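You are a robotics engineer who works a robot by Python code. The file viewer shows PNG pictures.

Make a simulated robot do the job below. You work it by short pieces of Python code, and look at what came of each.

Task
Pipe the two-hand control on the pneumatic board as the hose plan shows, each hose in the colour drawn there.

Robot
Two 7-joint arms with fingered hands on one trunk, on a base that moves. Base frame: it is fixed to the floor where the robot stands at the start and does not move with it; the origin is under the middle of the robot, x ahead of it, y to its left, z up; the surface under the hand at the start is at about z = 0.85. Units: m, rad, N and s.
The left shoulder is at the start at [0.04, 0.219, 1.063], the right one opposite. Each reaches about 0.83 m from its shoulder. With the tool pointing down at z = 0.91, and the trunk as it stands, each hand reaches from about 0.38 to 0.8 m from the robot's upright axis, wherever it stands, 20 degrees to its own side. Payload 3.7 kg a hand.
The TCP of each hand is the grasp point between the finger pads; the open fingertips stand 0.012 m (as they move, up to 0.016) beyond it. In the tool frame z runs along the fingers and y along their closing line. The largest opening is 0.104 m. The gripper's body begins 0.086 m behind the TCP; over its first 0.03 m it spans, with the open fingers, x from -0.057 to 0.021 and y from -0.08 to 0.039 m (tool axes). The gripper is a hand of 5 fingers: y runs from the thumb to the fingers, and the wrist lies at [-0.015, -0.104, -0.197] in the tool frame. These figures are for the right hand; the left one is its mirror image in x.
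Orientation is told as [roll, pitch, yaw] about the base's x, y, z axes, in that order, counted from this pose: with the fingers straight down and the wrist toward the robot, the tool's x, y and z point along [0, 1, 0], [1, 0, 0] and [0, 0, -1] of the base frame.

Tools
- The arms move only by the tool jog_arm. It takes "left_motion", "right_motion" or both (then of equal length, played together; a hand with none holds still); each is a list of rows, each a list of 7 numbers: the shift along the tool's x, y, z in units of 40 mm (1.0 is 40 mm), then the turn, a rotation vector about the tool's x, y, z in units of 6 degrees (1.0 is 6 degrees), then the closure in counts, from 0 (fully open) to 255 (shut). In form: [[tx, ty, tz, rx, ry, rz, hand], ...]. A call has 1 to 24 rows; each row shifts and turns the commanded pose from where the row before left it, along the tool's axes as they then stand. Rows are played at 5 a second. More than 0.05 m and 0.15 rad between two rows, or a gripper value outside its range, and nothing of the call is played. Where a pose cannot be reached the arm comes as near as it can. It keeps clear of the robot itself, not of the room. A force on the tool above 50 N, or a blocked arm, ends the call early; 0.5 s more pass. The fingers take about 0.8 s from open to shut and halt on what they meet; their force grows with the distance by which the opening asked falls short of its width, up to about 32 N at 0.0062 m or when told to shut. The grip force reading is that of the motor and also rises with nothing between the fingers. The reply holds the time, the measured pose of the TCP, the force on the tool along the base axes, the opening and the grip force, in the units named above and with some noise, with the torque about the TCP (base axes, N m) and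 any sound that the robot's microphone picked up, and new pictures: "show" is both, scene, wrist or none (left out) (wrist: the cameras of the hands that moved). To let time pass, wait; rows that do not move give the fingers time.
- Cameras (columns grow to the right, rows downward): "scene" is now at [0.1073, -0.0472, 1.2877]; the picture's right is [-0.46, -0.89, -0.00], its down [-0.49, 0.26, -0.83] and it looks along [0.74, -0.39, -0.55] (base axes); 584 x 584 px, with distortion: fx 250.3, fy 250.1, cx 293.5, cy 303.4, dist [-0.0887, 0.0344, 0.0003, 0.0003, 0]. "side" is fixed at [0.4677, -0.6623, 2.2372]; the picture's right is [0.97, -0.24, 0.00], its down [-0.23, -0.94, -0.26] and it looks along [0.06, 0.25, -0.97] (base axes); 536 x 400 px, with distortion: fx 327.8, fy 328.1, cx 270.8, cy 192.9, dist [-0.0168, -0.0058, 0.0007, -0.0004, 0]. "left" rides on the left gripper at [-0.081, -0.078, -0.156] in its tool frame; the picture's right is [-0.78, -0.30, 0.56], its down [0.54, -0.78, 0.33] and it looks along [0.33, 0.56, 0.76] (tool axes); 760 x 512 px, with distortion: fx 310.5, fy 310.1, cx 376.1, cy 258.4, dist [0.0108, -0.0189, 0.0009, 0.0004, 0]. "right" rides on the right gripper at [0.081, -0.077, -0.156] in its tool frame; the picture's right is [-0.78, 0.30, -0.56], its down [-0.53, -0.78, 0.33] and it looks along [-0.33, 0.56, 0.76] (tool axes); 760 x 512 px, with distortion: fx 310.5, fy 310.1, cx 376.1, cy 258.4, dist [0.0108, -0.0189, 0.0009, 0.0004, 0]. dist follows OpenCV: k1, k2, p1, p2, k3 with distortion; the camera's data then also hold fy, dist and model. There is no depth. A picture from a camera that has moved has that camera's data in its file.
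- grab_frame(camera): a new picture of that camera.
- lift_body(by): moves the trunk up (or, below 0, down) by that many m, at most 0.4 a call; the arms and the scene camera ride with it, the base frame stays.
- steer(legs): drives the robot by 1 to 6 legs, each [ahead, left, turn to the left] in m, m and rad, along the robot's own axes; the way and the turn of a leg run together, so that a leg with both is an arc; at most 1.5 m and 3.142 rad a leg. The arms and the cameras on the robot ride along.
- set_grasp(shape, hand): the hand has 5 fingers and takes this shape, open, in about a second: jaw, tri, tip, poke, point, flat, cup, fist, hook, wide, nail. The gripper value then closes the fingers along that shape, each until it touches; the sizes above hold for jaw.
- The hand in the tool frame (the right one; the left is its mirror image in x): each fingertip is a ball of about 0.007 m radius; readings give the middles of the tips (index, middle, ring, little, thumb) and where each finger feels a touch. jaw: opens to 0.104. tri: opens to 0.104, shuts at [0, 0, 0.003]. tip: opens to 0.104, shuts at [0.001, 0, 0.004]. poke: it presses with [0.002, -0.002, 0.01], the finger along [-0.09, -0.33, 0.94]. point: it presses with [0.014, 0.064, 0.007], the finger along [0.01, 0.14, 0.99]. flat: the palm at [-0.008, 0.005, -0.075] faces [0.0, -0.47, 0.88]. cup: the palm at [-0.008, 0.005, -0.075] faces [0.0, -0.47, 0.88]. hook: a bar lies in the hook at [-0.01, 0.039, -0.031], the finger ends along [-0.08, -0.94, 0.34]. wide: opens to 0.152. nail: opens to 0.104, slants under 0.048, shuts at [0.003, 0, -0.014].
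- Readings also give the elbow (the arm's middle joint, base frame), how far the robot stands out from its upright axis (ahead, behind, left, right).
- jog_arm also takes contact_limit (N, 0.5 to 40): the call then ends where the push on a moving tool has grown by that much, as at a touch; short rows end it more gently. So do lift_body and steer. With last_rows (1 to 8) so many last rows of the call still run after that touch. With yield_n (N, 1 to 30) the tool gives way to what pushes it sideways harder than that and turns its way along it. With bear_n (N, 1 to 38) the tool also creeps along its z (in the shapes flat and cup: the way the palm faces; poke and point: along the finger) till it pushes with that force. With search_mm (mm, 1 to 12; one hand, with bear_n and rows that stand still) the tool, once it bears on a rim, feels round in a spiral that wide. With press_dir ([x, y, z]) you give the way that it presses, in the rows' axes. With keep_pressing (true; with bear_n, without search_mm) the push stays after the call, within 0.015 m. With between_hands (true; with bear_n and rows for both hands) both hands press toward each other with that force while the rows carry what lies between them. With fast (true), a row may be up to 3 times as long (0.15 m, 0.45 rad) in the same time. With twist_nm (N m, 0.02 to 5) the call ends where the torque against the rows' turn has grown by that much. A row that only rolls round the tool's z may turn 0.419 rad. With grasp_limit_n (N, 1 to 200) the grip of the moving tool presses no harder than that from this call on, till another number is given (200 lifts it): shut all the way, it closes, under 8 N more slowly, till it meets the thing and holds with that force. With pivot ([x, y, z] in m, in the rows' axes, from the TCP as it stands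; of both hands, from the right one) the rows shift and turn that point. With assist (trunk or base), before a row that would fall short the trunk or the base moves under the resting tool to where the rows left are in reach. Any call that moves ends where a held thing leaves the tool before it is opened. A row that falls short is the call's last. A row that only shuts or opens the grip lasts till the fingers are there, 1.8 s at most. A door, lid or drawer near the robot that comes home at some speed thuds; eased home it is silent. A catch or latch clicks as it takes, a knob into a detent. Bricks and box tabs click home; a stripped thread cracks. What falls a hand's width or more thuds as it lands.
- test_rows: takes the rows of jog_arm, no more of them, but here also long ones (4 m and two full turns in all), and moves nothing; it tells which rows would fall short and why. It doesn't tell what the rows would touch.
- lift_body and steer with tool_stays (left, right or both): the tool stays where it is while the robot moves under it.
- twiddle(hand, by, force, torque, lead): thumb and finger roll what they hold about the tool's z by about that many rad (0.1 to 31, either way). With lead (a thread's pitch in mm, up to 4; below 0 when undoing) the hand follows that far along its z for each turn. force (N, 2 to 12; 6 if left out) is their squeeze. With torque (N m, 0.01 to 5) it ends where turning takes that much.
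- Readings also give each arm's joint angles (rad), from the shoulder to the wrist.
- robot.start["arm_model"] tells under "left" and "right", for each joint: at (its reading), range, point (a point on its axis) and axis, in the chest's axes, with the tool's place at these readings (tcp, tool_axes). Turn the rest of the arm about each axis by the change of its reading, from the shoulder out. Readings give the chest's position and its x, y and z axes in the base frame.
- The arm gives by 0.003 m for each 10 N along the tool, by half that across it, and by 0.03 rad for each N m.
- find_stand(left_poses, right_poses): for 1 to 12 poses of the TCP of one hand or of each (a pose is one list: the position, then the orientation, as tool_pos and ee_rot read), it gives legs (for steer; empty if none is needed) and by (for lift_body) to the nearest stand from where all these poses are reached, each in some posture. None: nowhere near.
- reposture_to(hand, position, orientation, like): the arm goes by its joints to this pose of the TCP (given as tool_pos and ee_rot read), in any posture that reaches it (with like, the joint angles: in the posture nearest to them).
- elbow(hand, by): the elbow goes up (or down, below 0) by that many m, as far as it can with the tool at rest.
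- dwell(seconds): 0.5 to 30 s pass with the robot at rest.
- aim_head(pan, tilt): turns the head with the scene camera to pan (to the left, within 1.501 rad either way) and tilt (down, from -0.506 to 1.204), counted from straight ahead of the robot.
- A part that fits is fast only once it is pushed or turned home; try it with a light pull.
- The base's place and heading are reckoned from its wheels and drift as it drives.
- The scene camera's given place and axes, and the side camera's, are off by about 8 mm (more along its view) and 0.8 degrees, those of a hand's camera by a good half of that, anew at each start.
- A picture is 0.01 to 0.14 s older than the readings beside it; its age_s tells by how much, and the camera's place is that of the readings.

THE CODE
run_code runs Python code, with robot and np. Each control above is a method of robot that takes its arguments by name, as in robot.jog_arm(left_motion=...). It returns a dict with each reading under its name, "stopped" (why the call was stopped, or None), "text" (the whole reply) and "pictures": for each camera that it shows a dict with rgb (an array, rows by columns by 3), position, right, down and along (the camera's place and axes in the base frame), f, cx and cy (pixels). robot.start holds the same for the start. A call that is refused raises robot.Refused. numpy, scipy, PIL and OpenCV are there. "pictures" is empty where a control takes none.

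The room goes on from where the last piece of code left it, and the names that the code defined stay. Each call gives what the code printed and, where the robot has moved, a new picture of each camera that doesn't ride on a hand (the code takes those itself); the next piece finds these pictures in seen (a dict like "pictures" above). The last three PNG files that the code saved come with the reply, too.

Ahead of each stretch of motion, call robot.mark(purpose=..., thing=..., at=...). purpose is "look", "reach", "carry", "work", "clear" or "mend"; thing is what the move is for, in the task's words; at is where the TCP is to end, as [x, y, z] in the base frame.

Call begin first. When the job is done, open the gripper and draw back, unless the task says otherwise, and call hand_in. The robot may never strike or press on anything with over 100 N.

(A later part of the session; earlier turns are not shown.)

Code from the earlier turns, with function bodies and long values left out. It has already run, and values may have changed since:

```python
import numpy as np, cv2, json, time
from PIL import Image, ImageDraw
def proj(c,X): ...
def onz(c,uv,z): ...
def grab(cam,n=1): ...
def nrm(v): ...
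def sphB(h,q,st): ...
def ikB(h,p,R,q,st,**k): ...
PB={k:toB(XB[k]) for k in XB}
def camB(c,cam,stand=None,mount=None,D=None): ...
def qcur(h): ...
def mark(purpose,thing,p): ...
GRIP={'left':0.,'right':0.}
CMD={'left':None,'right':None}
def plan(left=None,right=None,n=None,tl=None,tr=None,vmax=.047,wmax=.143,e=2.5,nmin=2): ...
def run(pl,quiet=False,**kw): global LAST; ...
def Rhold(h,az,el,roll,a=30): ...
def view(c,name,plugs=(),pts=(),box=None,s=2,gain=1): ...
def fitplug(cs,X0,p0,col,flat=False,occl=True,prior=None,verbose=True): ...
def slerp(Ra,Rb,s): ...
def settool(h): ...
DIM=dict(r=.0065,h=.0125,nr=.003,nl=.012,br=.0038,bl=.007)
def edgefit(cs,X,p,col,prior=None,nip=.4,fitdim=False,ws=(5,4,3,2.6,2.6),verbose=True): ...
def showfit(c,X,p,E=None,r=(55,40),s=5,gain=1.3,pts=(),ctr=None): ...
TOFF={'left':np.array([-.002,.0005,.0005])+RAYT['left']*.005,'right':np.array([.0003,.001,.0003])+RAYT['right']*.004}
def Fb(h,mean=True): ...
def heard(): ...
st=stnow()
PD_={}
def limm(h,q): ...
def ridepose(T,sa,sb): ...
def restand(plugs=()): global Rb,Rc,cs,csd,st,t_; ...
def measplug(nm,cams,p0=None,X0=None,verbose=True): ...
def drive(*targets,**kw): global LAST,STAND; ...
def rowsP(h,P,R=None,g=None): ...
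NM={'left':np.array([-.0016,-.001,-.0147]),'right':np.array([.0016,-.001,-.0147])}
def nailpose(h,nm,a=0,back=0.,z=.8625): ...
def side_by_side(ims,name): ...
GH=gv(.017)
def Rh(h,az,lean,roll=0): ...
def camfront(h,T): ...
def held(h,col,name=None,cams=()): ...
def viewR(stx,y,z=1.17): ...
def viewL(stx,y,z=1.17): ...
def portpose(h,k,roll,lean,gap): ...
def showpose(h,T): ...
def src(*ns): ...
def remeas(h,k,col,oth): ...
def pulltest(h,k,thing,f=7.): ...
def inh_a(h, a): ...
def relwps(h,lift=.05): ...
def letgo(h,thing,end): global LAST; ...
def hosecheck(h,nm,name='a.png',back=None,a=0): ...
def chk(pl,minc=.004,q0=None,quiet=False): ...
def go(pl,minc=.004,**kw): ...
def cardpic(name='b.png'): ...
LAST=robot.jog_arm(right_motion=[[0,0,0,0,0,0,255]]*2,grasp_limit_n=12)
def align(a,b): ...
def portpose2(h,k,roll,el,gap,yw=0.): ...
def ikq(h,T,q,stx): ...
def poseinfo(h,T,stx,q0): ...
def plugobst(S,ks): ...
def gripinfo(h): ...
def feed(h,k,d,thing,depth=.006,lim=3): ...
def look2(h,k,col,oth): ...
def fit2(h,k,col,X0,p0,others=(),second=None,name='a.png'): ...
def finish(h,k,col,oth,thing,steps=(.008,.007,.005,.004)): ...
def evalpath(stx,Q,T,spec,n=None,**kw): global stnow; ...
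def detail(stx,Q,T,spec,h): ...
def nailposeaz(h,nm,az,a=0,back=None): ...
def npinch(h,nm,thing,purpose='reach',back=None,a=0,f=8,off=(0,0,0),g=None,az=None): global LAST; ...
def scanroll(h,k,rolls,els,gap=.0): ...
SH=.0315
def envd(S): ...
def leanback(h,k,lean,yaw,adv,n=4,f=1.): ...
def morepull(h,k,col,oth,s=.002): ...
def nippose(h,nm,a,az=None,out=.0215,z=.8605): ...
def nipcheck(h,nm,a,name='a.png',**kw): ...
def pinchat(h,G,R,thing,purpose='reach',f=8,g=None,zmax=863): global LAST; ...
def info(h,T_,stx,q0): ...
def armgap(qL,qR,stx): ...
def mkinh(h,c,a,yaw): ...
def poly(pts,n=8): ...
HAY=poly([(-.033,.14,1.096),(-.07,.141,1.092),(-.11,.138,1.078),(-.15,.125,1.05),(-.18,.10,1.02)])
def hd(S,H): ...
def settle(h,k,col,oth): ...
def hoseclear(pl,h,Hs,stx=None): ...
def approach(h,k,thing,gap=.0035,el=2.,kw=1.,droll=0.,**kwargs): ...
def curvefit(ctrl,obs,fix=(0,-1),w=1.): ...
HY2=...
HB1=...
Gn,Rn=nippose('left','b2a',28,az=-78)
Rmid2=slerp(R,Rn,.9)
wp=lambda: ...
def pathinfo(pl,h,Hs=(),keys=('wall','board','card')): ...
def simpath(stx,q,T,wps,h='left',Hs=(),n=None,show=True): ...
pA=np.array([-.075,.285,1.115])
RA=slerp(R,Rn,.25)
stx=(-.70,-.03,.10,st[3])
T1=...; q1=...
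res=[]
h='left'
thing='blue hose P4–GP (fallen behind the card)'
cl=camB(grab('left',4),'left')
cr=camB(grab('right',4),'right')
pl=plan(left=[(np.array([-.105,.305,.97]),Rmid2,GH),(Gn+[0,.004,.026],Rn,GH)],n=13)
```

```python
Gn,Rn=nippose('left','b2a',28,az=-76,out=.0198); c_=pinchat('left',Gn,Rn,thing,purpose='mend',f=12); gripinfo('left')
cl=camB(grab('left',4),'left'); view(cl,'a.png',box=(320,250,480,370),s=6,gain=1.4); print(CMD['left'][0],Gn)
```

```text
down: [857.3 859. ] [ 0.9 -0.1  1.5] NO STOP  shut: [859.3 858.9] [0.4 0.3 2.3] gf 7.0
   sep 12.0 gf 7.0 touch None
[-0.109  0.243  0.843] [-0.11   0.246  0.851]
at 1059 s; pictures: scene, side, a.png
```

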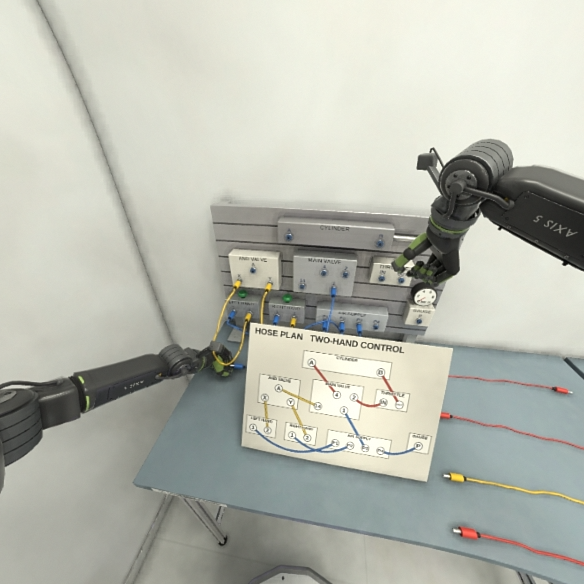

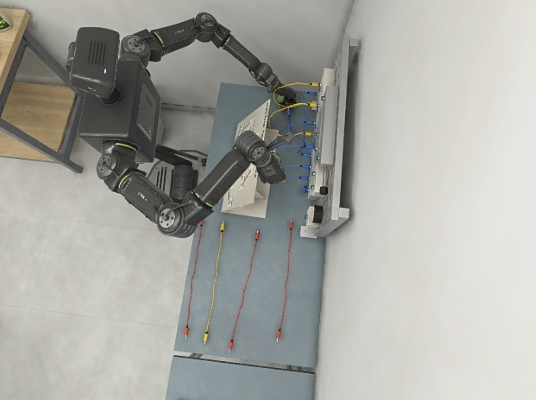

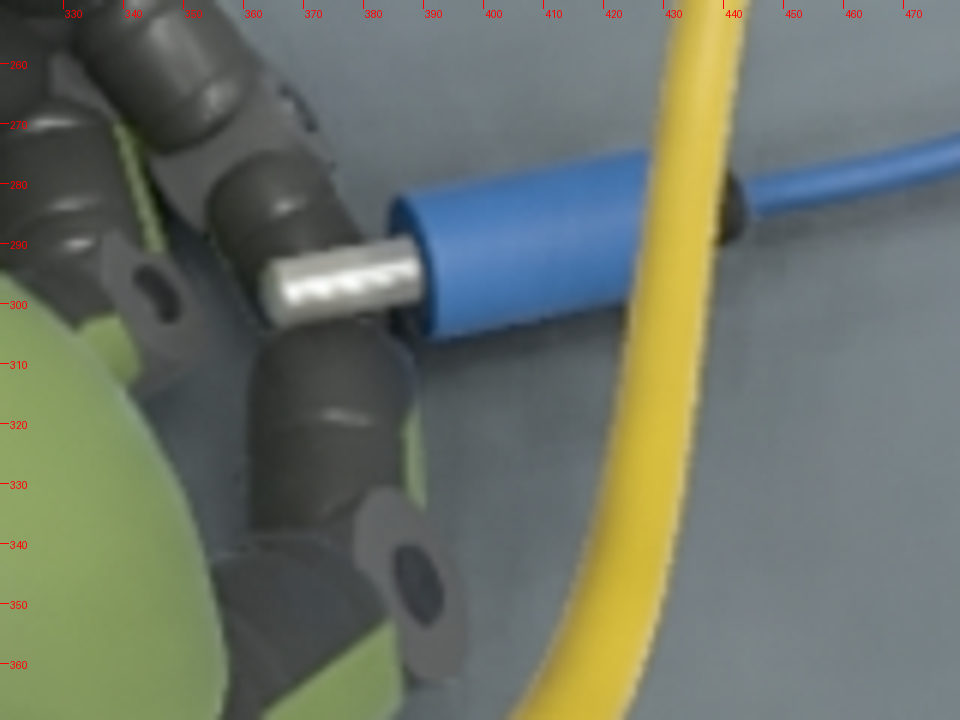

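```python
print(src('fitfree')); print(LAST['left_fingertips'],TOFF['left'],NM['left'],DIM)
cl['dark']=50; X0=PB['b2a']+[0,0,.002]; p0=nrm(PD_['b2a']+[0,0,.1])
X,p=fitplug([cl],X0,p0,'b',prior=lambda X,p:np.r_[((X-p*.012)[2]-.857)*1500],verbose=False); X,p,E=edgefit([cl],X,p,'b',prior=lambda X,p:np.r_[((X-p*.012)[2]-.857)*1500],nip=1,verbose=False)
P_,R_=CMD['left']; f=P_+np.array(LAST['left_fingertips'])[[0,4]]@R_.T; print(X*1000,p,'nipple mid',(X+p*.019)*1000,'tips',f*1000)
im=showfit(cl,X,p,E[0],r=(70,45),s=6,ctr=X+p*.015,gain=1.5); dr=ImageDraw.Draw(im); b=proj(cl,X+p*.015)[0].round()-[70,45]
for t in f:
    u,v=(proj(cl,t)[0]+.5-b)*6; r=310*.007/np.linalg.norm(t-cl['position'])*6; dr.ellipse([u-r,v-r,u+r,v+r],outline=(255,0,255))
im.save('a.png'); cs=camB(grab('scene',6),'scene'); view(cs,'b.png',box=(200,340,260,390),s=12,gain=1.4)
```

```text
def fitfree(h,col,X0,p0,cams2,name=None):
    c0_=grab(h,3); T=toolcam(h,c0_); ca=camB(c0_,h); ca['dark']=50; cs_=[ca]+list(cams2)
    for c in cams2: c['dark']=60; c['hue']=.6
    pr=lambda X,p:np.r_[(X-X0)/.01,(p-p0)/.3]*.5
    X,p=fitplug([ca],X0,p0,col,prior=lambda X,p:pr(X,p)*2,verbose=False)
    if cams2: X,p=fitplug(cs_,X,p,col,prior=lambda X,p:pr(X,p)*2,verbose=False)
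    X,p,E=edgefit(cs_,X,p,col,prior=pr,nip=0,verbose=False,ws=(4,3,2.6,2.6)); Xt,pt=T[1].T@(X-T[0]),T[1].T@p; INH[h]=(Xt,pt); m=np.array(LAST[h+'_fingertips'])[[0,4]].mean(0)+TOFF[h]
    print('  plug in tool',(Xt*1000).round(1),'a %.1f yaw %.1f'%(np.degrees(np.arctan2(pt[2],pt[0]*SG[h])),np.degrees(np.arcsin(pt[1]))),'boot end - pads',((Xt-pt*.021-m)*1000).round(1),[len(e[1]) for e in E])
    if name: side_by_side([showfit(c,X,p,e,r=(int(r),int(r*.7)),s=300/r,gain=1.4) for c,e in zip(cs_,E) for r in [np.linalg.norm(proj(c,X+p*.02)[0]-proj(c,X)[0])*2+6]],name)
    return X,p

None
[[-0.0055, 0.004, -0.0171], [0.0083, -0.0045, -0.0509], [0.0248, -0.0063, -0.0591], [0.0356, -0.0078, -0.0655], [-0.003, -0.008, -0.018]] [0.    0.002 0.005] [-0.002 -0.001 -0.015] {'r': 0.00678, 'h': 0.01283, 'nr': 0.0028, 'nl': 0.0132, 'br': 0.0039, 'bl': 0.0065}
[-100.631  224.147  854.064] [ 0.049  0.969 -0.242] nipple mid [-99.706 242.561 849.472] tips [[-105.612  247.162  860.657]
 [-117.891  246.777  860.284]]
at 1059 s; pictures: a.png, b.png
```

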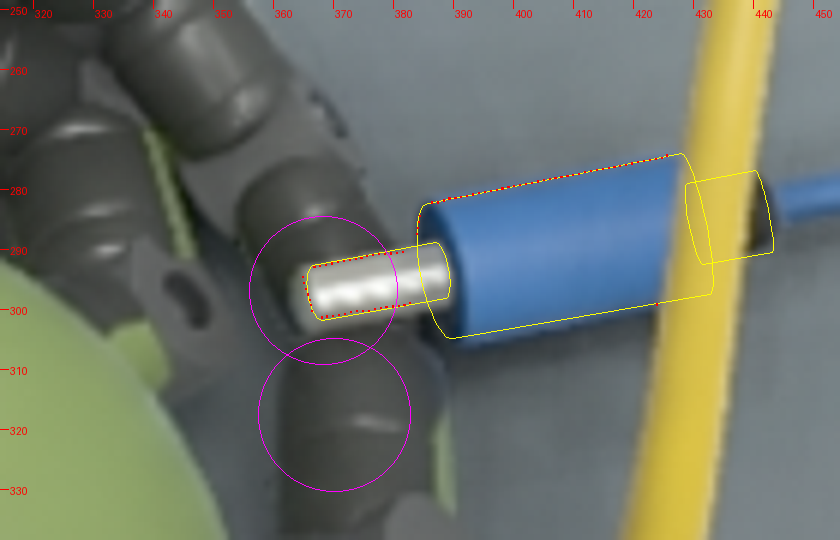

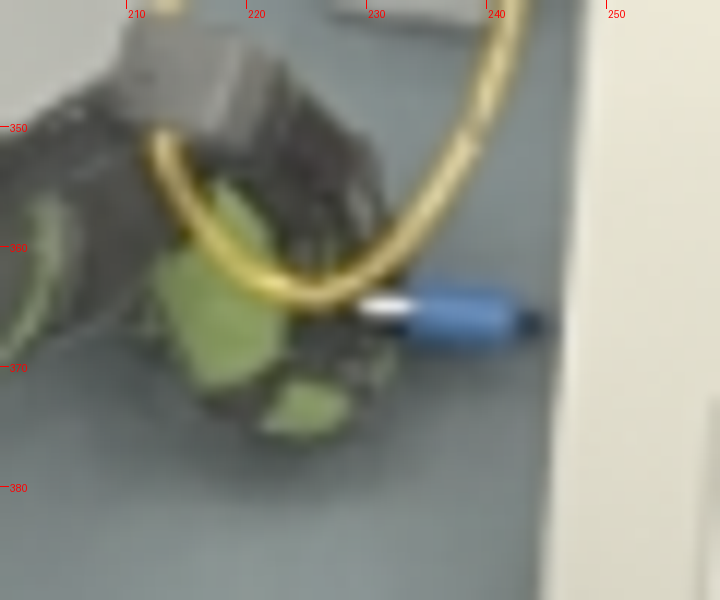

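```python
def tri(obs):
    A=np.zeros((3,3)); b=np.zeros(3)
    for c,uv in obs:
        d=nrm(onz(c,uv,.5)-c['position']); M=np.eye(3)-np.outer(d,d); A+=M; b+=M@c['position']
    return np.linalg.solve(A,b)
print('tip',tri([(cl,(363.5,298.5)),(cs,(228.8,364.3))])*1000,'front',tri([(cl,(388,293.8)),(cs,(233,364.8))])*1000,'boot',tri([(cl,(441,284)),(cs,(244.2,366))])*1000)
for tilt in (.15,.3,.45):
    p0=nrm(PD_['b2a']+[0,0,tilt]); X0=PB['b2a']+[0,0,tilt*.012]; pr=lambda X,p:np.r_[((X-p*.0128)[2]-.0068*np.sqrt(1-p[2]**2)-.8503)*2000,(p[2]-p0[2])*30]
    X,p=fitplug([cl],X0,p0,'b',prior=pr,verbose=False); print(tilt,X*1000,p,(X+p*.026)*1000,proj(cl,X+p*.026),proj(cs,X+p*.026))
print(f*1000)
```

```text
tip [-113.134  248.661  873.145] front [-111.695  235.901  872.084] boot [-102.018  205.901  859.954]
0.15 [-102.363  226.761  857.286] [-0.09   0.995  0.031] [-104.701  252.643  858.099] [[359.469 298.547]] [[229.509 365.092]]
0.3 [-103.479  227.257  859.336] [-0.205  0.955  0.213] [-108.809  252.095  864.875] [[358.534 299.872]] [[228.879 364.685]]
0.45 [-105.276  224.681  863.53 ] [-0.479  0.573  0.665] [-117.718  239.58   880.829] [[378.752 299.557]] [[230.983 364.006]]
[[-105.612  247.162  860.657]
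 [-117.891  246.777  860.284]]
at 1059 s; pictures: none, as the robot has not moved
```

```python
settool('left'); p,R=CMD['left']; mark('mend',thing,p+[0,0,.0045]); run(rowsP('left',[p+[0,.001,.003],p+[0,.002,.0045],p+[0,.002,.0045]],g=[GH]*3),quiet=True); GRIP['left']=GH
nipcheck('left','b2a',28,az=-76,out=.0198,z=.858); P_,R_=CMD['left']; print((P_+np.array(LAST['left_fingertips'])[[0,4]]@R_.T)*1000,Fb('left'))
```

```text
b2a [-104.6  227.9  856.9] az 104.1 moved 3.3
  to go [-1.  -3.2  0.9]
[[ -94.702  254.473  860.159]
 [-125.153  246.824  862.344]] [ 0.1 -0.3 -0.4]
at 1060 s; pictures: scene, side, a.png
```

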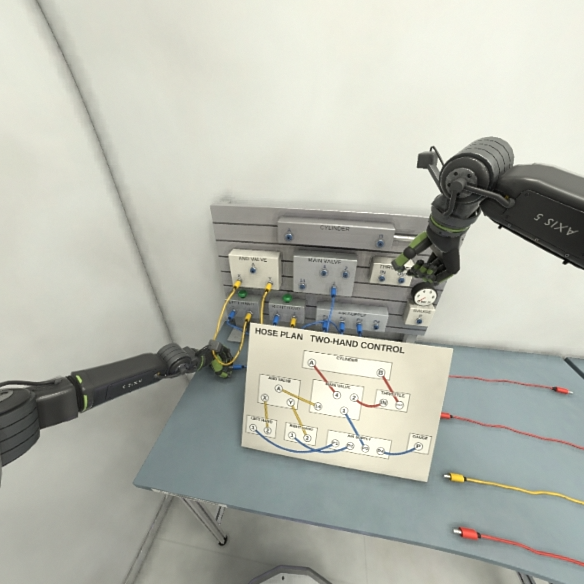

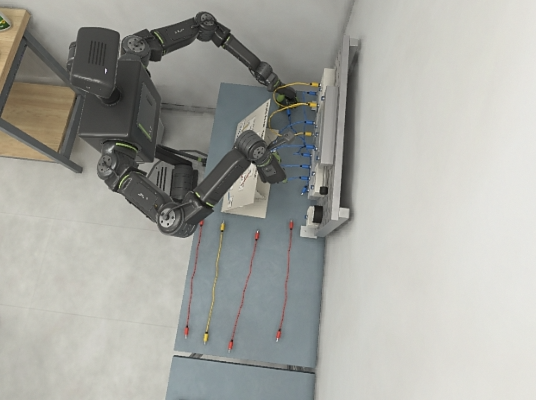

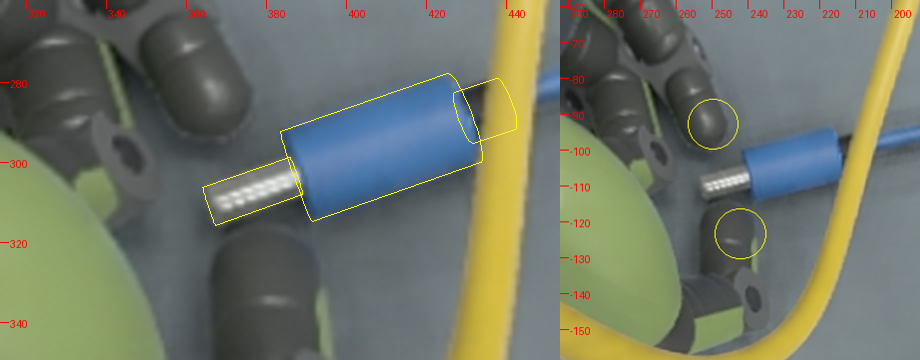

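```python
p,R=CMD['left']; p2=p+np.array([-.001,-.0022,.001]); run(rowsP('left',[p2,p2,p2,p2,p2],g=[GH,GH,255,255,255]),quiet=True,grasp_limit_n=10); GRIP['left']=255; gripinfo('left'); settool('left')
P_,R_=CMD['left']; f=P_+np.array(LAST['left_fingertips'])[[0,4]]@R_.T; print(f*1000,Fb('left'))
cl=camB(grab('left',4),'left'); cs=camB(grab('scene',6),'scene'); side_by_side([view(cl,None,box=(320,250,480,370),s=5,gain=1.4),view(cs,None,box=(205,340,255,390),s=12,gain=1.4)],'a.png')
```

```text
sep 17.2 gf 10.2 touch [[-0.0011, -0.0005, -0.0086], None, None, None, [-0.0024, -0.0057, -0.0093]]
[[-105.173  250.634  862.565]
 [-122.068  247.296  863.57 ]] [-0.1  0.2  0.1]
at 1062 s; pictures: scene, side, a.png
```

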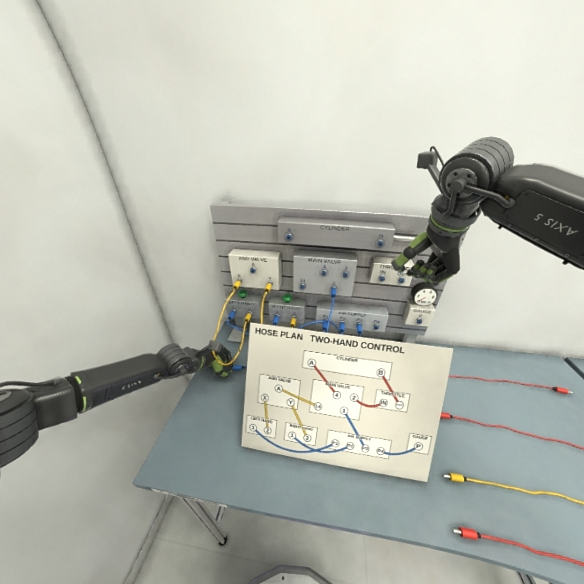

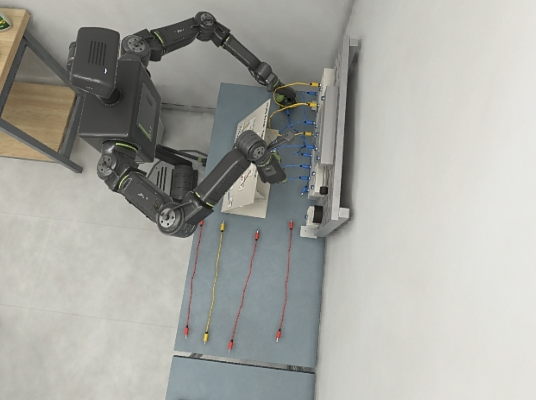

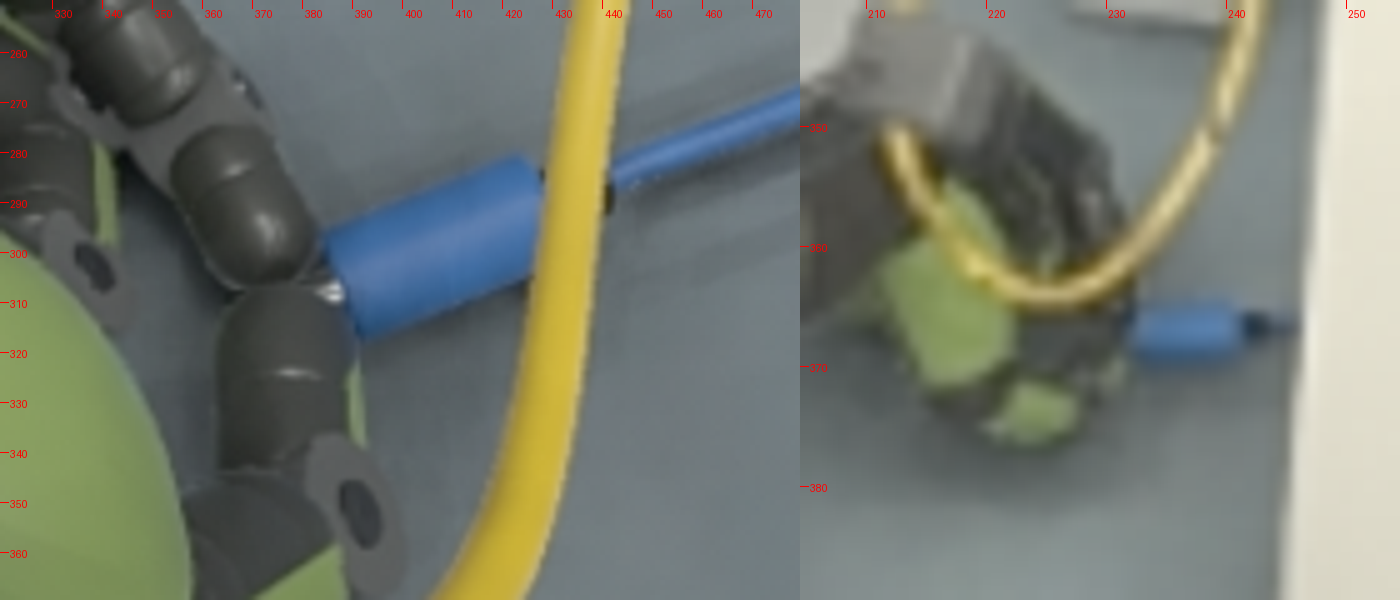

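```python
h='left'; p,R=CMD[h]; hp=np.array(LAST['left_touch'][0])/2+np.array(LAST['left_touch'][4])/2; N0=p+R@hp; print(N0)
def nipwp(x,y,az,z=N0[2]+.004,a=28): R_=Rh('left',az,a); return (np.array([x,y,z])-R_@hp,R_,255)
wps=[nipwp(-.122,.272,-70),nipwp(-.17,.296,-54),nipwp(-.245,.303,-40),nipwp(-.325,.303,-32)]
pl=plan(left=wps,n=18); print(chk(pl)); print(hoseclear(pl,'left',[HY2,HB1]).min(0)); pathinfo(pl,'left')
```

```text
[-0.114  0.248  0.857]
rows 18
left card 0.079 gus 0.144 board 0.075 table -0.013 wall 0.082 other 0.318 chest 0.178 -err -0.039 lim 0.050
False
[0.026 0.059]
[-0.111  0.246  0.848] [ 1.14  0.79 -1.6   1.28 -2.02  0.38 -2.11] wall 0.141 board 0.073 card 0.077 [] leftmost 6 0.479
[-0.111  0.249  0.849] [ 1.13  0.8  -1.6   1.29 -2.04  0.39 -2.08] wall 0.139 board 0.075 card 0.079 [] leftmost 6 0.481
[-0.114  0.26   0.851] [ 1.12  0.82 -1.58  1.31 -2.11  0.41 -2.  ] wall 0.134 board 0.080 card 0.085 [] leftmost 6 0.486
[-0.118  0.271  0.852] [ 1.09  0.85 -1.54  1.35 -2.21  0.44 -1.89] wall 0.128 board 0.089 card 0.091 [] leftmost 6 0.492
[-0.125  0.278  0.852] [ 1.06  0.88 -1.5   1.4  -2.33  0.48 -1.77] wall 0.123 board 0.098 card 0.093 [] leftmost 6 0.497
[-0.133  0.284  0.852] [ 1.02  0.91 -1.46  1.45 -2.43  0.53 -1.65] wall 0.119 board 0.109 card 0.094 [] leftmost 6 0.501
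[-0.143  0.289  0.852] [ 0.98  0.93 -1.42  1.51 -2.52  0.58 -1.55] wall 0.114 board 0.121 card 0.094 [] leftmost 6 0.506
[-0.153  0.292  0.852] [ 0.94  0.96 -1.39  1.57 -2.61  0.64 -1.45] wall 0.110 board 0.133 card 0.094 [] leftmost 6 0.51
[-0.165  0.296  0.852] [ 0.9   0.98 -1.36  1.63 -2.68  0.7  -1.35] wall 0.106 board 0.146 card 0.093 [] leftmost 6 0.514
[-0.179  0.298  0.852] [ 0.86  1.01 -1.33  1.7  -2.75  0.77 -1.25] wall 0.102 board 0.160 card 0.093 [] leftmost 6 0.518
[-0.195  0.3    0.852] [ 0.82  1.04 -1.31  1.77 -2.81  0.84 -1.16] wall 0.098 board 0.177 card 0.094 [] leftmost 6 0.522
[-0.213  0.302  0.852] [ 0.61  1.03 -1.05  1.83 -2.81  0.94 -1.24] wall 0.100 board 0.192 card 0.099 [] leftmost 6 0.52
[-0.231  0.303  0.852] [ 0.76  1.09 -1.27  1.89 -2.81  0.97 -1.07] wall 0.090 board 0.207 card 0.103 [] leftmost 6 0.53
[-0.249  0.304  0.852] [ 1.    1.13 -1.58  1.95 -2.81  1.   -0.9 ] wall 0.083 board 0.221 card 0.106 [] leftmost 6 0.537
[-0.267  0.304  0.852] [ 1.27  1.13 -1.92  2.01 -2.81  1.04 -0.72] wall 0.082 board 0.235 card 0.107 [] leftmost 6 0.538
[-0.285  0.304  0.852] [ 1.64  1.06 -2.39  2.07 -2.81  1.05 -0.48] wall 0.087 board 0.255 card 0.121 [] leftmost 6 0.533
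[-0.303  0.304  0.852] [ 1.66  1.   -2.44  2.12 -2.81  1.12 -0.37] wall 0.096 board 0.264 card 0.111 [] leftmost 6 0.524
[-0.317  0.304  0.852] [ 1.65  1.01 -2.44  2.16 -2.81  1.16 -0.35] wall 0.094 board 0.275 card 0.115 [] leftmost 6 0.526
[-0.321  0.304  0.852] [ 1.65  1.02 -2.44  2.17 -2.81  1.18 -0.34] wall 0.093 board 0.279 card 0.117 [] leftmost 6 0.527
at 1062 s; pictures: none, as the robot has not moved
```

```python
for azs,As in [((-74,-70,-66,-64),(28,25,20,16)),((-73,-66,-60,-55),(27,22,15,10)),((-75,-74,-72,-70),(28,28,26,24))]:
    wps=[nipwp(x,y,az,a=a) for (x,y),az,a in zip([(-.122,.272),(-.17,.296),(-.245,.303),(-.315,.305)],azs,As)]
    pl=plan(left=wps,n=16); print(chk(pl),hoseclear(pl,'left',[HY2,HB1]).min(0))
```

```text
rows 16
left card 0.080 gus 0.145 board 0.074 table -0.013 wall 0.066 other 0.318 chest 0.184 -err -0.000 lim 0.035
True [0.026 0.059]
rows 16
left card 0.079 gus 0.134 board 0.074 table -0.013 wall 0.073 other 0.318 chest 0.184 -err -0.000 lim 0.045
True [0.026 0.059]
rows 16
left card 0.080 gus 0.146 board 0.074 table -0.013 wall 0.062 other 0.318 chest 0.184 -err -0.000 lim 0.061
True [0.026 0.059]
at 1062 s; pictures: none, as the robot has not moved
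```

```python
wps=[nipwp(x,y,az,a=a) for (x,y),az,a in zip([(-.122,.272),(-.17,.296),(-.24,.303),(-.305,.305)],(-74,-71,-68,-66),(28,26,22,19))]
pl=plan(left=wps,n=17); mark('mend',thing+', drag it out',wps[-1][0]); go(pl,quiet=True); print(LAST['stopped'],heard(),Fb('left')); gripinfo('left'); settool('left')
cl=camB(grab('left',4),'left'); cr=camB(grab('right',4),'right'); view(cl,'a.png',s=1.6,gain=1.3); view(cr,'b.png',box=(0,180,400,512),s=3,gain=1.3)
```

```text
rows 17
left card 0.080 gus 0.145 board 0.074 table -0.013 wall 0.066 other 0.318 chest 0.184 -err -0.000 lim 0.063
None [] [ 0.1  0.4 -0.1]
   sep 15.7 gf 6.8 touch [[-0.0014, -0.0003, -0.0077], None, None, None, [-0.0023, -0.0053, -0.008]]
at 1066 s; pictures: scene, side, a.png, b.png
```

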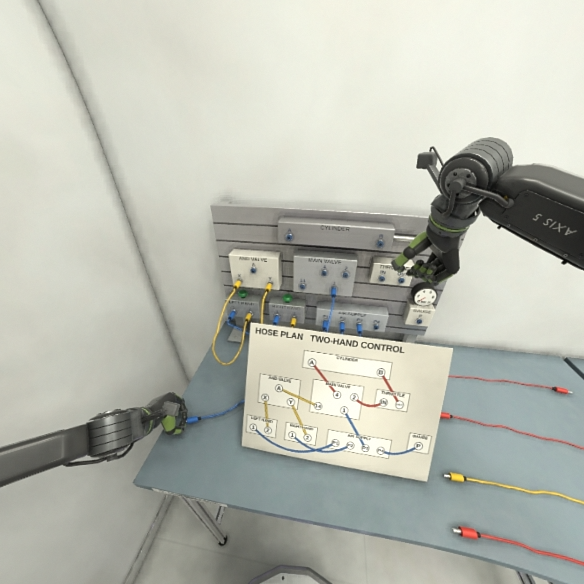

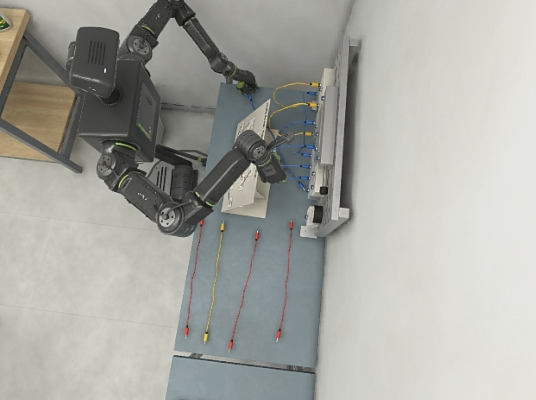

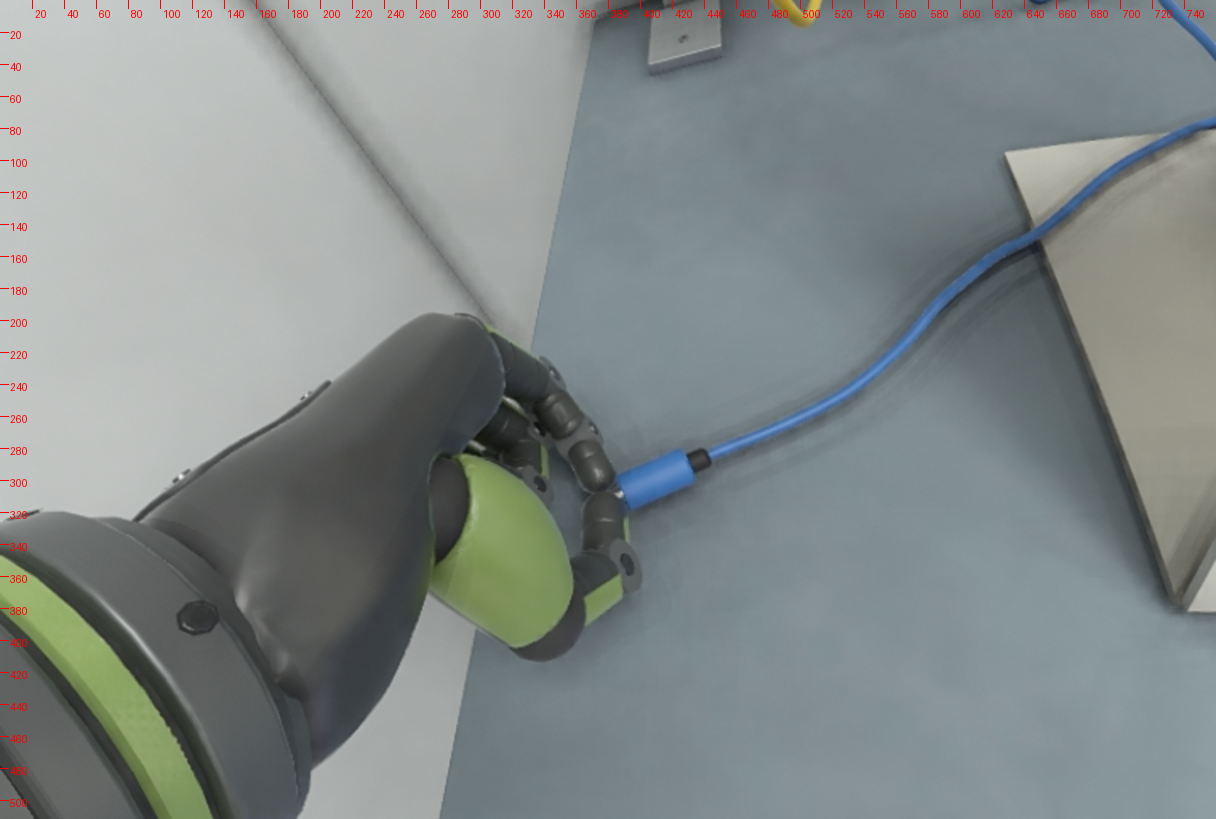

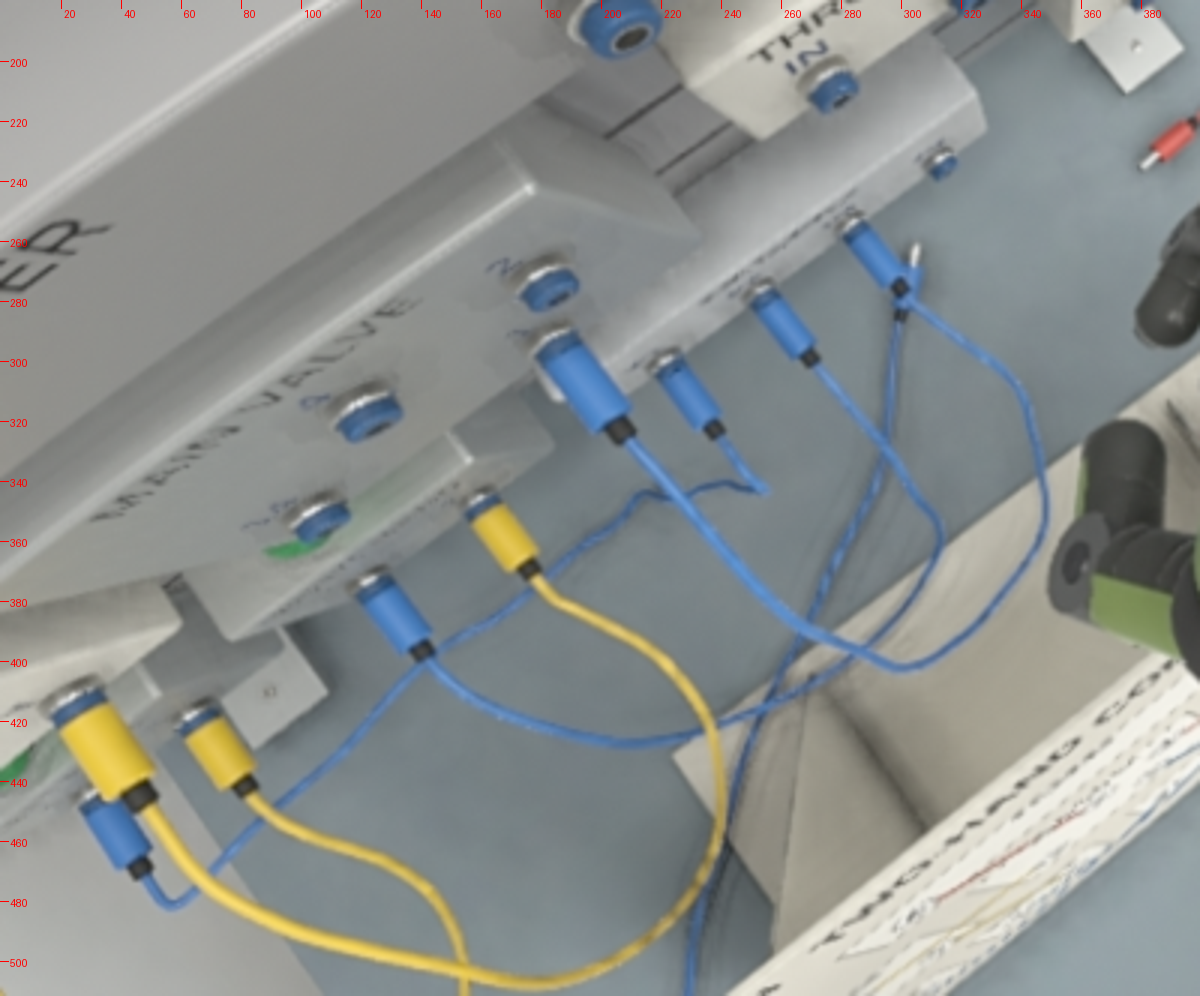

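```python
csd=camB(grab('side',3),'side'); view(csd,'a.png',box=(0,0,300,300),s=3,gain=1.1)
print('bench feet',onz(csd,(80,170),0).round(2),'top corner',onz(csd,(30,8),.85).round(2),onz(csd,(0,112),.85).round(2))
cl=camB(grab('left',3),'left'); PB['b2a']=np.array([-.297,.287,.857]); PD_['b2a']=nrm([-.42,.9,0]); measplug('b2a',[cl])
HB2=np.array([PB['b2a']]+[onz(cl,u,.853) for u in [(470,273),(540,240),(590,185),(648,147),(700,103)]]+[onz(cr,u,.853) for u in [(262,398),(293,335),(300,285),(304,263)]]); print(HB2.round(3),np.linalg.norm(np.diff(HB2,axis=0),axis=1).sum())
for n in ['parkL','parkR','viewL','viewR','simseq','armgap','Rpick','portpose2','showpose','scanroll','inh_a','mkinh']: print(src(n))
```

```text
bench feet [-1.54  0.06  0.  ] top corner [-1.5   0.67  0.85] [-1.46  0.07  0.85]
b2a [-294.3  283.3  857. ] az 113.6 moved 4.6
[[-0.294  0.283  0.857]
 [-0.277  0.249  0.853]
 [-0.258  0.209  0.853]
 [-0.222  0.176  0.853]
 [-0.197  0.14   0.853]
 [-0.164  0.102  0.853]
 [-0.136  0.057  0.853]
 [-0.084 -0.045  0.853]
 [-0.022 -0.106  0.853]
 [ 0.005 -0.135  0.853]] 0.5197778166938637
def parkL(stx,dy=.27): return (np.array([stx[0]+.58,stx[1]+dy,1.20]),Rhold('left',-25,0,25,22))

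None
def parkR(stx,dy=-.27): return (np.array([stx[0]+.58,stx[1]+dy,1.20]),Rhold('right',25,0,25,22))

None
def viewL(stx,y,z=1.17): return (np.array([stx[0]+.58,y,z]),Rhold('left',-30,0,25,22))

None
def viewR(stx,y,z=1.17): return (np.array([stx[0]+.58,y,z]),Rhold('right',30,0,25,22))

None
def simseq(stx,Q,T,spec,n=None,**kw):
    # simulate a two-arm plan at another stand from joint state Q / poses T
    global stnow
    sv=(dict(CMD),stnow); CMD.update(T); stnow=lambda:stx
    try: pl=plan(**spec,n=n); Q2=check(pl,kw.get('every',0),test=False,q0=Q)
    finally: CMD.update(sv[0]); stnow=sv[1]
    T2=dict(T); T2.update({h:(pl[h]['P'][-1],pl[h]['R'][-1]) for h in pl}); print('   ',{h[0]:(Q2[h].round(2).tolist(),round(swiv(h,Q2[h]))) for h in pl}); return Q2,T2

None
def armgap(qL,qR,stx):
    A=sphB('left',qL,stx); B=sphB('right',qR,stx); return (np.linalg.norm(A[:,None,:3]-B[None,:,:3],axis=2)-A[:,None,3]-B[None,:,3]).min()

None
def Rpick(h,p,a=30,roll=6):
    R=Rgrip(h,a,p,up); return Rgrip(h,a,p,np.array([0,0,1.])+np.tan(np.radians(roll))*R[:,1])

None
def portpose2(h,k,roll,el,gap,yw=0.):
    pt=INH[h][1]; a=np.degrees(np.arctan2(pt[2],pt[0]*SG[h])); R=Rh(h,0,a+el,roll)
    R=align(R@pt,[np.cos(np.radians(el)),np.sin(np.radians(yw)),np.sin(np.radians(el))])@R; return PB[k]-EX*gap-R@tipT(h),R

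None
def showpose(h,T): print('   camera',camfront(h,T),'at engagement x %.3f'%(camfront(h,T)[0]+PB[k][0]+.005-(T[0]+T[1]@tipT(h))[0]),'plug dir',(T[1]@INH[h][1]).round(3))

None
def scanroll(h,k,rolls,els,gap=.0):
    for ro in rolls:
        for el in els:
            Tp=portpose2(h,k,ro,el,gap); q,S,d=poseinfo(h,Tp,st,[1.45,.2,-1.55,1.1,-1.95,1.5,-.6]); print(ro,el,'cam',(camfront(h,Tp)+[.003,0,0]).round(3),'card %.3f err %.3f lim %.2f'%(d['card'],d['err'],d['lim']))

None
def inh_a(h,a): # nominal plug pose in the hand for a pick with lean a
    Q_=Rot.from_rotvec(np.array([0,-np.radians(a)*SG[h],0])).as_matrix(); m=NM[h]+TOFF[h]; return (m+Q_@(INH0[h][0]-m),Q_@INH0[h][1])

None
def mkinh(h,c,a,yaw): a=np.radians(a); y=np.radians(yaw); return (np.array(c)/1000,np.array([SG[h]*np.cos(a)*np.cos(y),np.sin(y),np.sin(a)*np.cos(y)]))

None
at 1066 s; pictures: a.png
```

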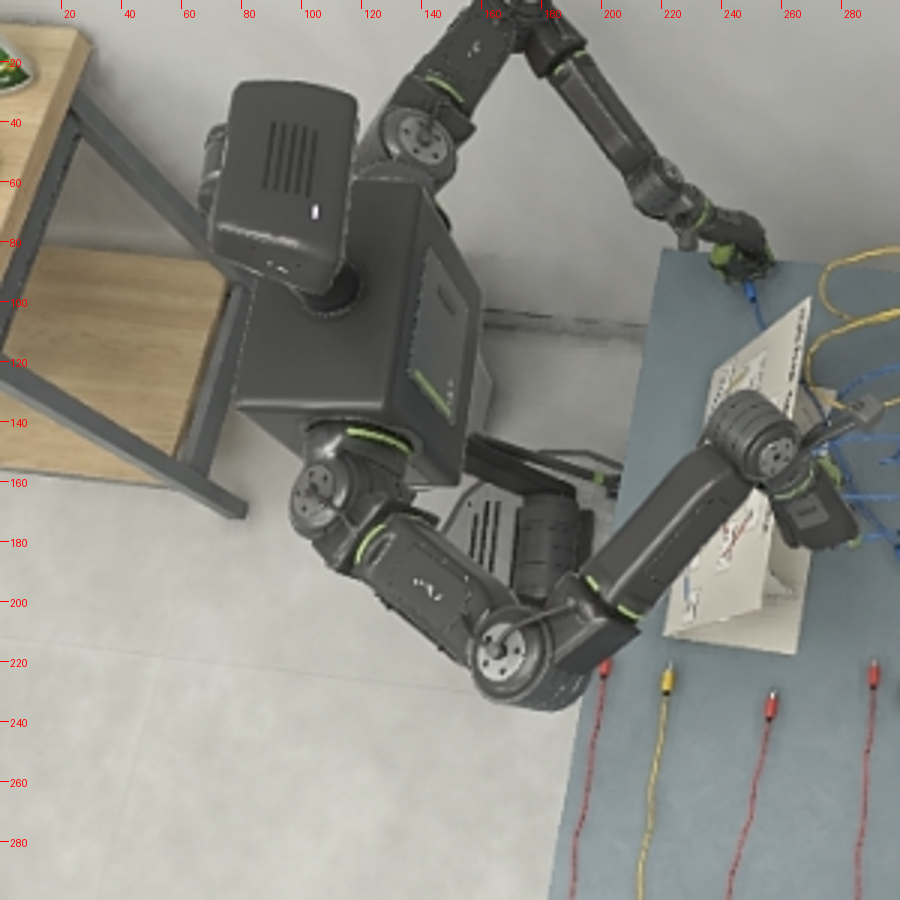

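```python
def drivecheck(sa,sb,Q,n=8,extra=None):
    M={}
    for s in np.linspace(0,1,n):
        sx=tuple(np.array(sa)*(1-s)+np.array(sb)*s)
        for h_ in Q:
            d_=envd(sphB(h_,Q[h_],sx))
            for k_,v in d_.items(): M[h_[0]+'.'+k_]=min(M.get(h_[0]+'.'+k_,9),round(float(v),3))
    return M
p,R=CMD['left']; LP=(np.array([-.385,.25,1.10]),Rh('left',-60,12,-10))
Q={'left':qcur('left'),'right':qcur('right')}; T=dict(CMD)
M,pl,Q1,T1=evalpath(st,Q,T,{'left':[(p+[0,0,.04],R,GH),LP+(GH,)]}); print(M,Q1['left'].round(2))
Gp,Rp=nailpose('right','b2a',a=6,back=SH)
for stx in [(-.78,.02,.55),(-.76,.0,.7),(-.80,.08,.55),(-.82,.05,.7)]:
    stx=stx+(st[3],); print(stx,drivecheck(st,stx,Q1)); T2={h_:ridepose(T1[h_],st,stx) for h_ in T1}; print('  R at',T2['right'][0].round(3),'L at',T2['left'][0].round(3))
    M,pl,Q3,T3=evalpath(stx,Q1,T2,{'right':[(np.array([-.275,.27,1.12]),slerp(T2['right'][1],Rp,.7),GH),(Gp+[0,0,.03],Rp,GH),(Gp,Rp,GH)]}); print('  pick',M['right'],Q3['right'].round(2))
    M,pl,Q4,T4=evalpath(stx,Q3,T3,{'right':[(Gp+[0,0,.05],Rp,255),(np.array([-.30,.42,1.02]),Rhold('right',110,15,10,6),255),(np.array([-.32,.40,1.38]),Rhold('right',110,30,-35,6),255)]}); print('  lift',M['right'],Q4['right'].round(2))
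```

```text
{'left': {'card': 0.146, 'gus': 0.172, 'board': 0.246, 'table': 0.002, 'wall': 0.056, 'other': 0.318, 'chest': 0.156, '-err': -0.078, 'lim': 0.094}} [ 1.58  1.29 -1.27  2.42 -2.01  1.59 -1.6 ]
(-0.78, 0.02, 0.55, np.float64(1.2357)) {'l.card': 0.172, 'l.gus': 0.225, 'l.board': 0.271, 'l.table': 0.255, 'l.wall': 0.02, 'r.card': 0.098, 'r.gus': 0.239, 'r.board': 0.09, 'r.table': 0.358, 'r.wall': 0.19}
  R at [-0.198  0.158  1.221] L at [-0.623  0.414  1.1  ]
  pick {'card': 0.048, 'gus': 0.076, 'board': 0.162, 'table': -0.014, 'wall': 0.269, 'other': 0.19, 'chest': 0.14, '-err': -0.0, 'lim': 0.357} [ 1.4   0.38 -1.98  1.55 -2.48  1.   -1.34]
  lift {'card': 0.049, 'gus': 0.083, 'board': 0.199, 'table': -0.005, 'wall': 0.181, 'other': 0.108, 'chest': 0.097, '-err': -0.0, 'lim': 0.393} [ 2.16  0.12 -1.61  1.47 -2.31  1.36 -1.09]
(-0.76, 0.0, 0.7, np.float64(1.2357)) {'l.card': 0.172, 'l.gus': 0.225, 'l.board': 0.271, 'l.table': 0.255, 'l.wall': 0.042, 'r.card': 0.103, 'r.gus': 0.241, 'r.board': 0.084, 'r.table': 0.351, 'r.wall': 0.19}
  R at [-0.205  0.224  1.221] L at [-0.664  0.413  1.1  ]
  pick {'card': 0.048, 'gus': 0.073, 'board': 0.177, 'table': -0.014, 'wall': 0.27, 'other': 0.221, 'chest': 0.154, '-err': -0.0, 'lim': 0.332} [ 1.4   0.51 -2.    1.68 -2.53  1.1  -1.21]
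  lift {'card': 0.049, 'gus': 0.08, 'board': 0.199, 'table': -0.005, 'wall': 0.181, 'other': 0.136, 'chest': 0.108, '-err': -0.0, 'lim': 0.349} [ 2.17  0.21 -1.63  1.55 -2.32  1.48 -1.05]
(-0.8, 0.08, 0.55, np.float64(1.2357)) {'l.card': 0.172, 'l.gus': 0.225, 'l.board': 0.271, 'l.table': 0.255, 'l.wall': -0.04, 'r.card': 0.099, 'r.gus': 0.239, 'r.board': 0.092, 'r.table': 0.358, 'r.wall': 0.19}
  R at [-0.218  0.218  1.221] L at [-0.643  0.474  1.1  ]
  pick {'card': 0.048, 'gus': 0.077, 'board': 0.191, 'table': -0.014, 'wall': 0.288, 'other': 0.228, 'chest': 0.162, '-err': -0.0, 'lim': 0.31} [ 1.38  0.58 -1.95  1.68 -2.55  0.98 -1.39]
  lift {'card': 0.049, 'gus': 0.084, 'board': 0.199, 'table': -0.005, 'wall': 0.181, 'other': 0.157, 'chest': 0.122, '-err': -0.0, 'lim': 0.327} [ 2.14  0.32 -1.56  1.68 -2.33  1.39 -1.12]
(-0.82, 0.05, 0.7, np.float64(1.2357)) {'l.card': 0.172, 'l.gus': 0.225, 'l.board': 0.271, 'l.table': 0.255, 'l.wall': 0.012, 'r.card': 0.098, 'r.gus': 0.238, 'r.board': 0.092, 'r.table': 0.358, 'r.wall': 0.19}
  R at [-0.265  0.274  1.221] L at [-0.724  0.463  1.1  ]
  pick {'card': 0.048, 'gus': 0.077, 'board': 0.196, 'table': -0.014, 'wall': 0.293, 'other': 0.292, 'chest': 0.168, '-err': -0.0, 'lim': 0.317} [ 1.37  0.7  -1.94  1.67 -2.54  0.98 -1.37]
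  lift {'card': 0.049, 'gus': 0.084, 'board': 0.199, 'table': -0.005, 'wall': 0.181, 'other': 0.206, 'chest': 0.136, '-err': -0.0, 'lim': 0.334} [ 2.13  0.43 -1.6   1.66 -2.36  1.42 -1.14]
at 1066 s; pictures: none, as the robot has not moved
```

```python
for LP in [(np.array([-.33,.27,1.05]),Rh('left',-65,10,-10)),(np.array([-.33,.30,1.10]),Rh('left',-70,15,-25)),(np.array([-.33,.24,1.0]),Rh('left',-70,15,-10))]:
  M,pl,Q1,T1=evalpath(st,Q,T,{'left':[(p+[0,0,.04],R,GH),LP+(GH,)]}); print(M,Q1['left'].round(2))
  for stx in [(-.77,-.05,.62),(-.79,-.03,.7)]:
    stx=stx+(st[3],); print(' ',stx,drivecheck(st,stx,Q1)); T2={h_:ridepose(T1[h_],st,stx) for h_ in T1}; print('    R at',T2['right'][0].round(3),'L at',T2['left'][0].round(3))
    M,pl,Q3,T3=evalpath(stx,Q1,T2,{'right':[(np.array([-.275,.27,1.12]),slerp(T2['right'][1],Rp,.7),GH),(Gp+[0,0,.03],Rp,GH),(Gp,Rp,GH)]}); print('    pick',M['right'],Q3['right'].round(2))
    M,pl,Q4,T4=evalpath(stx,Q3,T3,{'right':[(Gp+[0,0,.05],Rp,255),(np.array([-.265,.43,1.02]),Rhold('right',105,15,10,6),255),(np.array([-.31,.38,1.38]),Rhold('right',110,30,-35,6),255)]}); print('    lift',M['right'],Q4['right'].round(2))
```

```text
{'left': {'card': 0.146, 'gus': 0.172, 'board': 0.245, 'table': 0.002, 'wall': 0.057, 'other': 0.318, 'chest': 0.163, '-err': -0.024, 'lim': 0.063}} [ 1.2   1.35 -1.22  2.45 -2.39  1.36 -1.62]
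  (-0.77, -0.05, 0.62, np.float64(1.2357)) {'l.card': 0.151, 'l.gus': 0.196, 'l.board': 0.254, 'l.table': 0.185, 'l.wall': 0.059, 'r.card': 0.097, 'r.gus': 0.238, 'r.board': 0.088, 'r.table': 0.358, 'r.wall': 0.19}
    R at [-0.199  0.129  1.221] L at [-0.603  0.399  1.05 ]
    pick {'card': 0.048, 'gus': 0.076, 'board': 0.158, 'table': -0.014, 'wall': 0.267, 'other': 0.191, 'chest': 0.126, '-err': -0.0, 'lim': 0.358} [ 1.41  0.26 -1.99  1.38 -2.4   1.   -1.33]
    lift {'card': 0.049, 'gus': 0.083, 'board': 0.19, 'table': -0.005, 'wall': 0.167, 'other': 0.168, 'chest': 0.064, '-err': -0.0, 'lim': 0.059} [ 2.2   0.04 -1.73  1.3  -2.25  1.28 -1.07]
  (-0.79, -0.03, 0.7, np.float64(1.2357)) {'l.card': 0.151, 'l.gus': 0.196, 'l.board': 0.254, 'l.table': 0.185, 'l.wall': 0.054, 'r.card': 0.098, 'r.gus': 0.238, 'r.board': 0.088, 'r.table': 0.358, 'r.wall': 0.19}
    R at [-0.235  0.194  1.221] L at [-0.66   0.431  1.05 ]
    pick {'card': 0.048, 'gus': 0.076, 'board': 0.197, 'table': -0.014, 'wall': 0.294, 'other': 0.243, 'chest': 0.147, '-err': -0.0, 'lim': 0.358} [ 1.4   0.44 -1.97  1.49 -2.45  1.01 -1.32]
    lift {'card': 0.049, 'gus': 0.083, 'board': 0.19, 'table': -0.005, 'wall': 0.167, 'other': 0.212, 'chest': 0.101, '-err': -0.0, 'lim': 0.422} [ 2.17  0.23 -1.7   1.45 -2.31  1.35 -1.09]
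{'left': {'card': 0.146, 'gus': 0.172, 'board': 0.245, 'table': 0.002, 'wall': 0.055, 'other': 0.318, 'chest': 0.188, '-err': -0.043, 'lim': 0.081}} [ 1.22  1.67 -1.26  2.43 -2.48  0.82 -1.73]
  (-0.77, -0.05, 0.62, np.float64(1.2357)) {'l.card': 0.2, 'l.gus': 0.258, 'l.board': 0.267, 'l.table': 0.232, 'l.wall': 0.058, 'r.card': 0.097, 'r.gus': 0.238, 'r.board': 0.088, 'r.table': 0.358, 'r.wall': 0.19}
    R at [-0.199  0.129  1.221] L at [-0.618  0.425  1.1  ]
    pick {'card': 0.048, 'gus': 0.076, 'board': 0.158, 'table': -0.014, 'wall': 0.267, 'other': 0.251, 'chest': 0.126, '-err': -0.0, 'lim': 0.358} [ 1.41  0.26 -1.99  1.38 -2.4   1.   -1.33]
    lift {'card': 0.049, 'gus': 0.083, 'board': 0.19, 'table': -0.005, 'wall': 0.167, 'other': 0.216, 'chest': 0.064, '-err': -0.0, 'lim': 0.059} [ 2.2   0.04 -1.73  1.3  -2.25  1.28 -1.07]
  (-0.79, -0.03, 0.7, np.float64(1.2357)) {'l.card': 0.2, 'l.gus': 0.258, 'l.board': 0.267, 'l.table': 0.232, 'l.wall': 0.058, 'r.card': 0.098, 'r.gus': 0.238, 'r.board': 0.088, 'r.table': 0.358, 'r.wall': 0.19}
    R at [-0.235  0.194  1.221] L at [-0.677  0.456  1.1  ]
    pick {'card': 0.048, 'gus': 0.076, 'board': 0.197, 'table': -0.014, 'wall': 0.294, 'other': 0.318, 'chest': 0.147, '-err': -0.0, 'lim': 0.358} [ 1.4   0.44 -1.97  1.49 -2.45  1.01 -1.32]
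    lift {'card': 0.049, 'gus': 0.083, 'board': 0.19, 'table': -0.005, 'wall': 0.167, 'other': 0.266, 'chest': 0.101, '-err': -0.0, 'lim': 0.422} [ 2.17  0.23 -1.7   1.45 -2.31  1.35 -1.09]
{'left': {'card': 0.111, 'gus': 0.158, 'board': 0.242, 'table': 0.003, 'wall': 0.058, 'other': 0.318, 'chest': 0.172, '-err': -0.036, 'lim': 0.103}} [ 0.99  1.33 -1.25  2.38 -2.59  1.09 -1.58]
  (-0.77, -0.05, 0.62, np.float64(1.2357)) {'l.card': 0.111, 'l.gus': 0.158, 'l.board': 0.242, 'l.table': 0.127, 'l.wall': 0.061, 'r.card': 0.097, 'r.gus': 0.238, 'r.board': 0.088, 'r.table': 0.358, 'r.wall': 0.19}
    R at [-0.199  0.129  1.221] L at [-0.589  0.373  1.   ]
    pick {'card': 0.048, 'gus': 0.076, 'board': 0.158, 'table': -0.014, 'wall': 0.267, 'other': 0.184, 'chest': 0.126, '-err': -0.0, 'lim': 0.358} [ 1.41  0.26 -1.99  1.38 -2.4   1.   -1.33]
    lift {'card': 0.049, 'gus': 0.083, 'board': 0.19, 'table': -0.005, 'wall': 0.167, 'other': 0.183, 'chest': 0.064, '-err': -0.0, 'lim': 0.059} [ 2.2   0.04 -1.73  1.3  -2.25  1.28 -1.07]
  (-0.79, -0.03, 0.7, np.float64(1.2357)) {'l.card': 0.111, 'l.gus': 0.158, 'l.board': 0.242, 'l.table': 0.127, 'l.wall': 0.057, 'r.card': 0.098, 'r.gus': 0.238, 'r.board': 0.088, 'r.table': 0.358, 'r.wall': 0.19}
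    R at [-0.235  0.194  1.221] L at [-0.643  0.406  1.   ]
    pick {'card': 0.048, 'gus': 0.076, 'board': 0.197, 'table': -0.014, 'wall': 0.294, 'other': 0.24, 'chest': 0.147, '-err': -0.0, 'lim': 0.358} [ 1.4   0.44 -1.97  1.49 -2.45  1.01 -1.32]
    lift {'card': 0.049, 'gus': 0.083, 'board': 0.19, 'table': -0.005, 'wall': 0.167, 'other': 0.244, 'chest': 0.101, '-err': -0.0, 'lim': 0.422} [ 2.17  0.23 -1.7   1.45 -2.31  1.35 -1.09]
at 1066 s; pictures: none, as the robot has not moved
```

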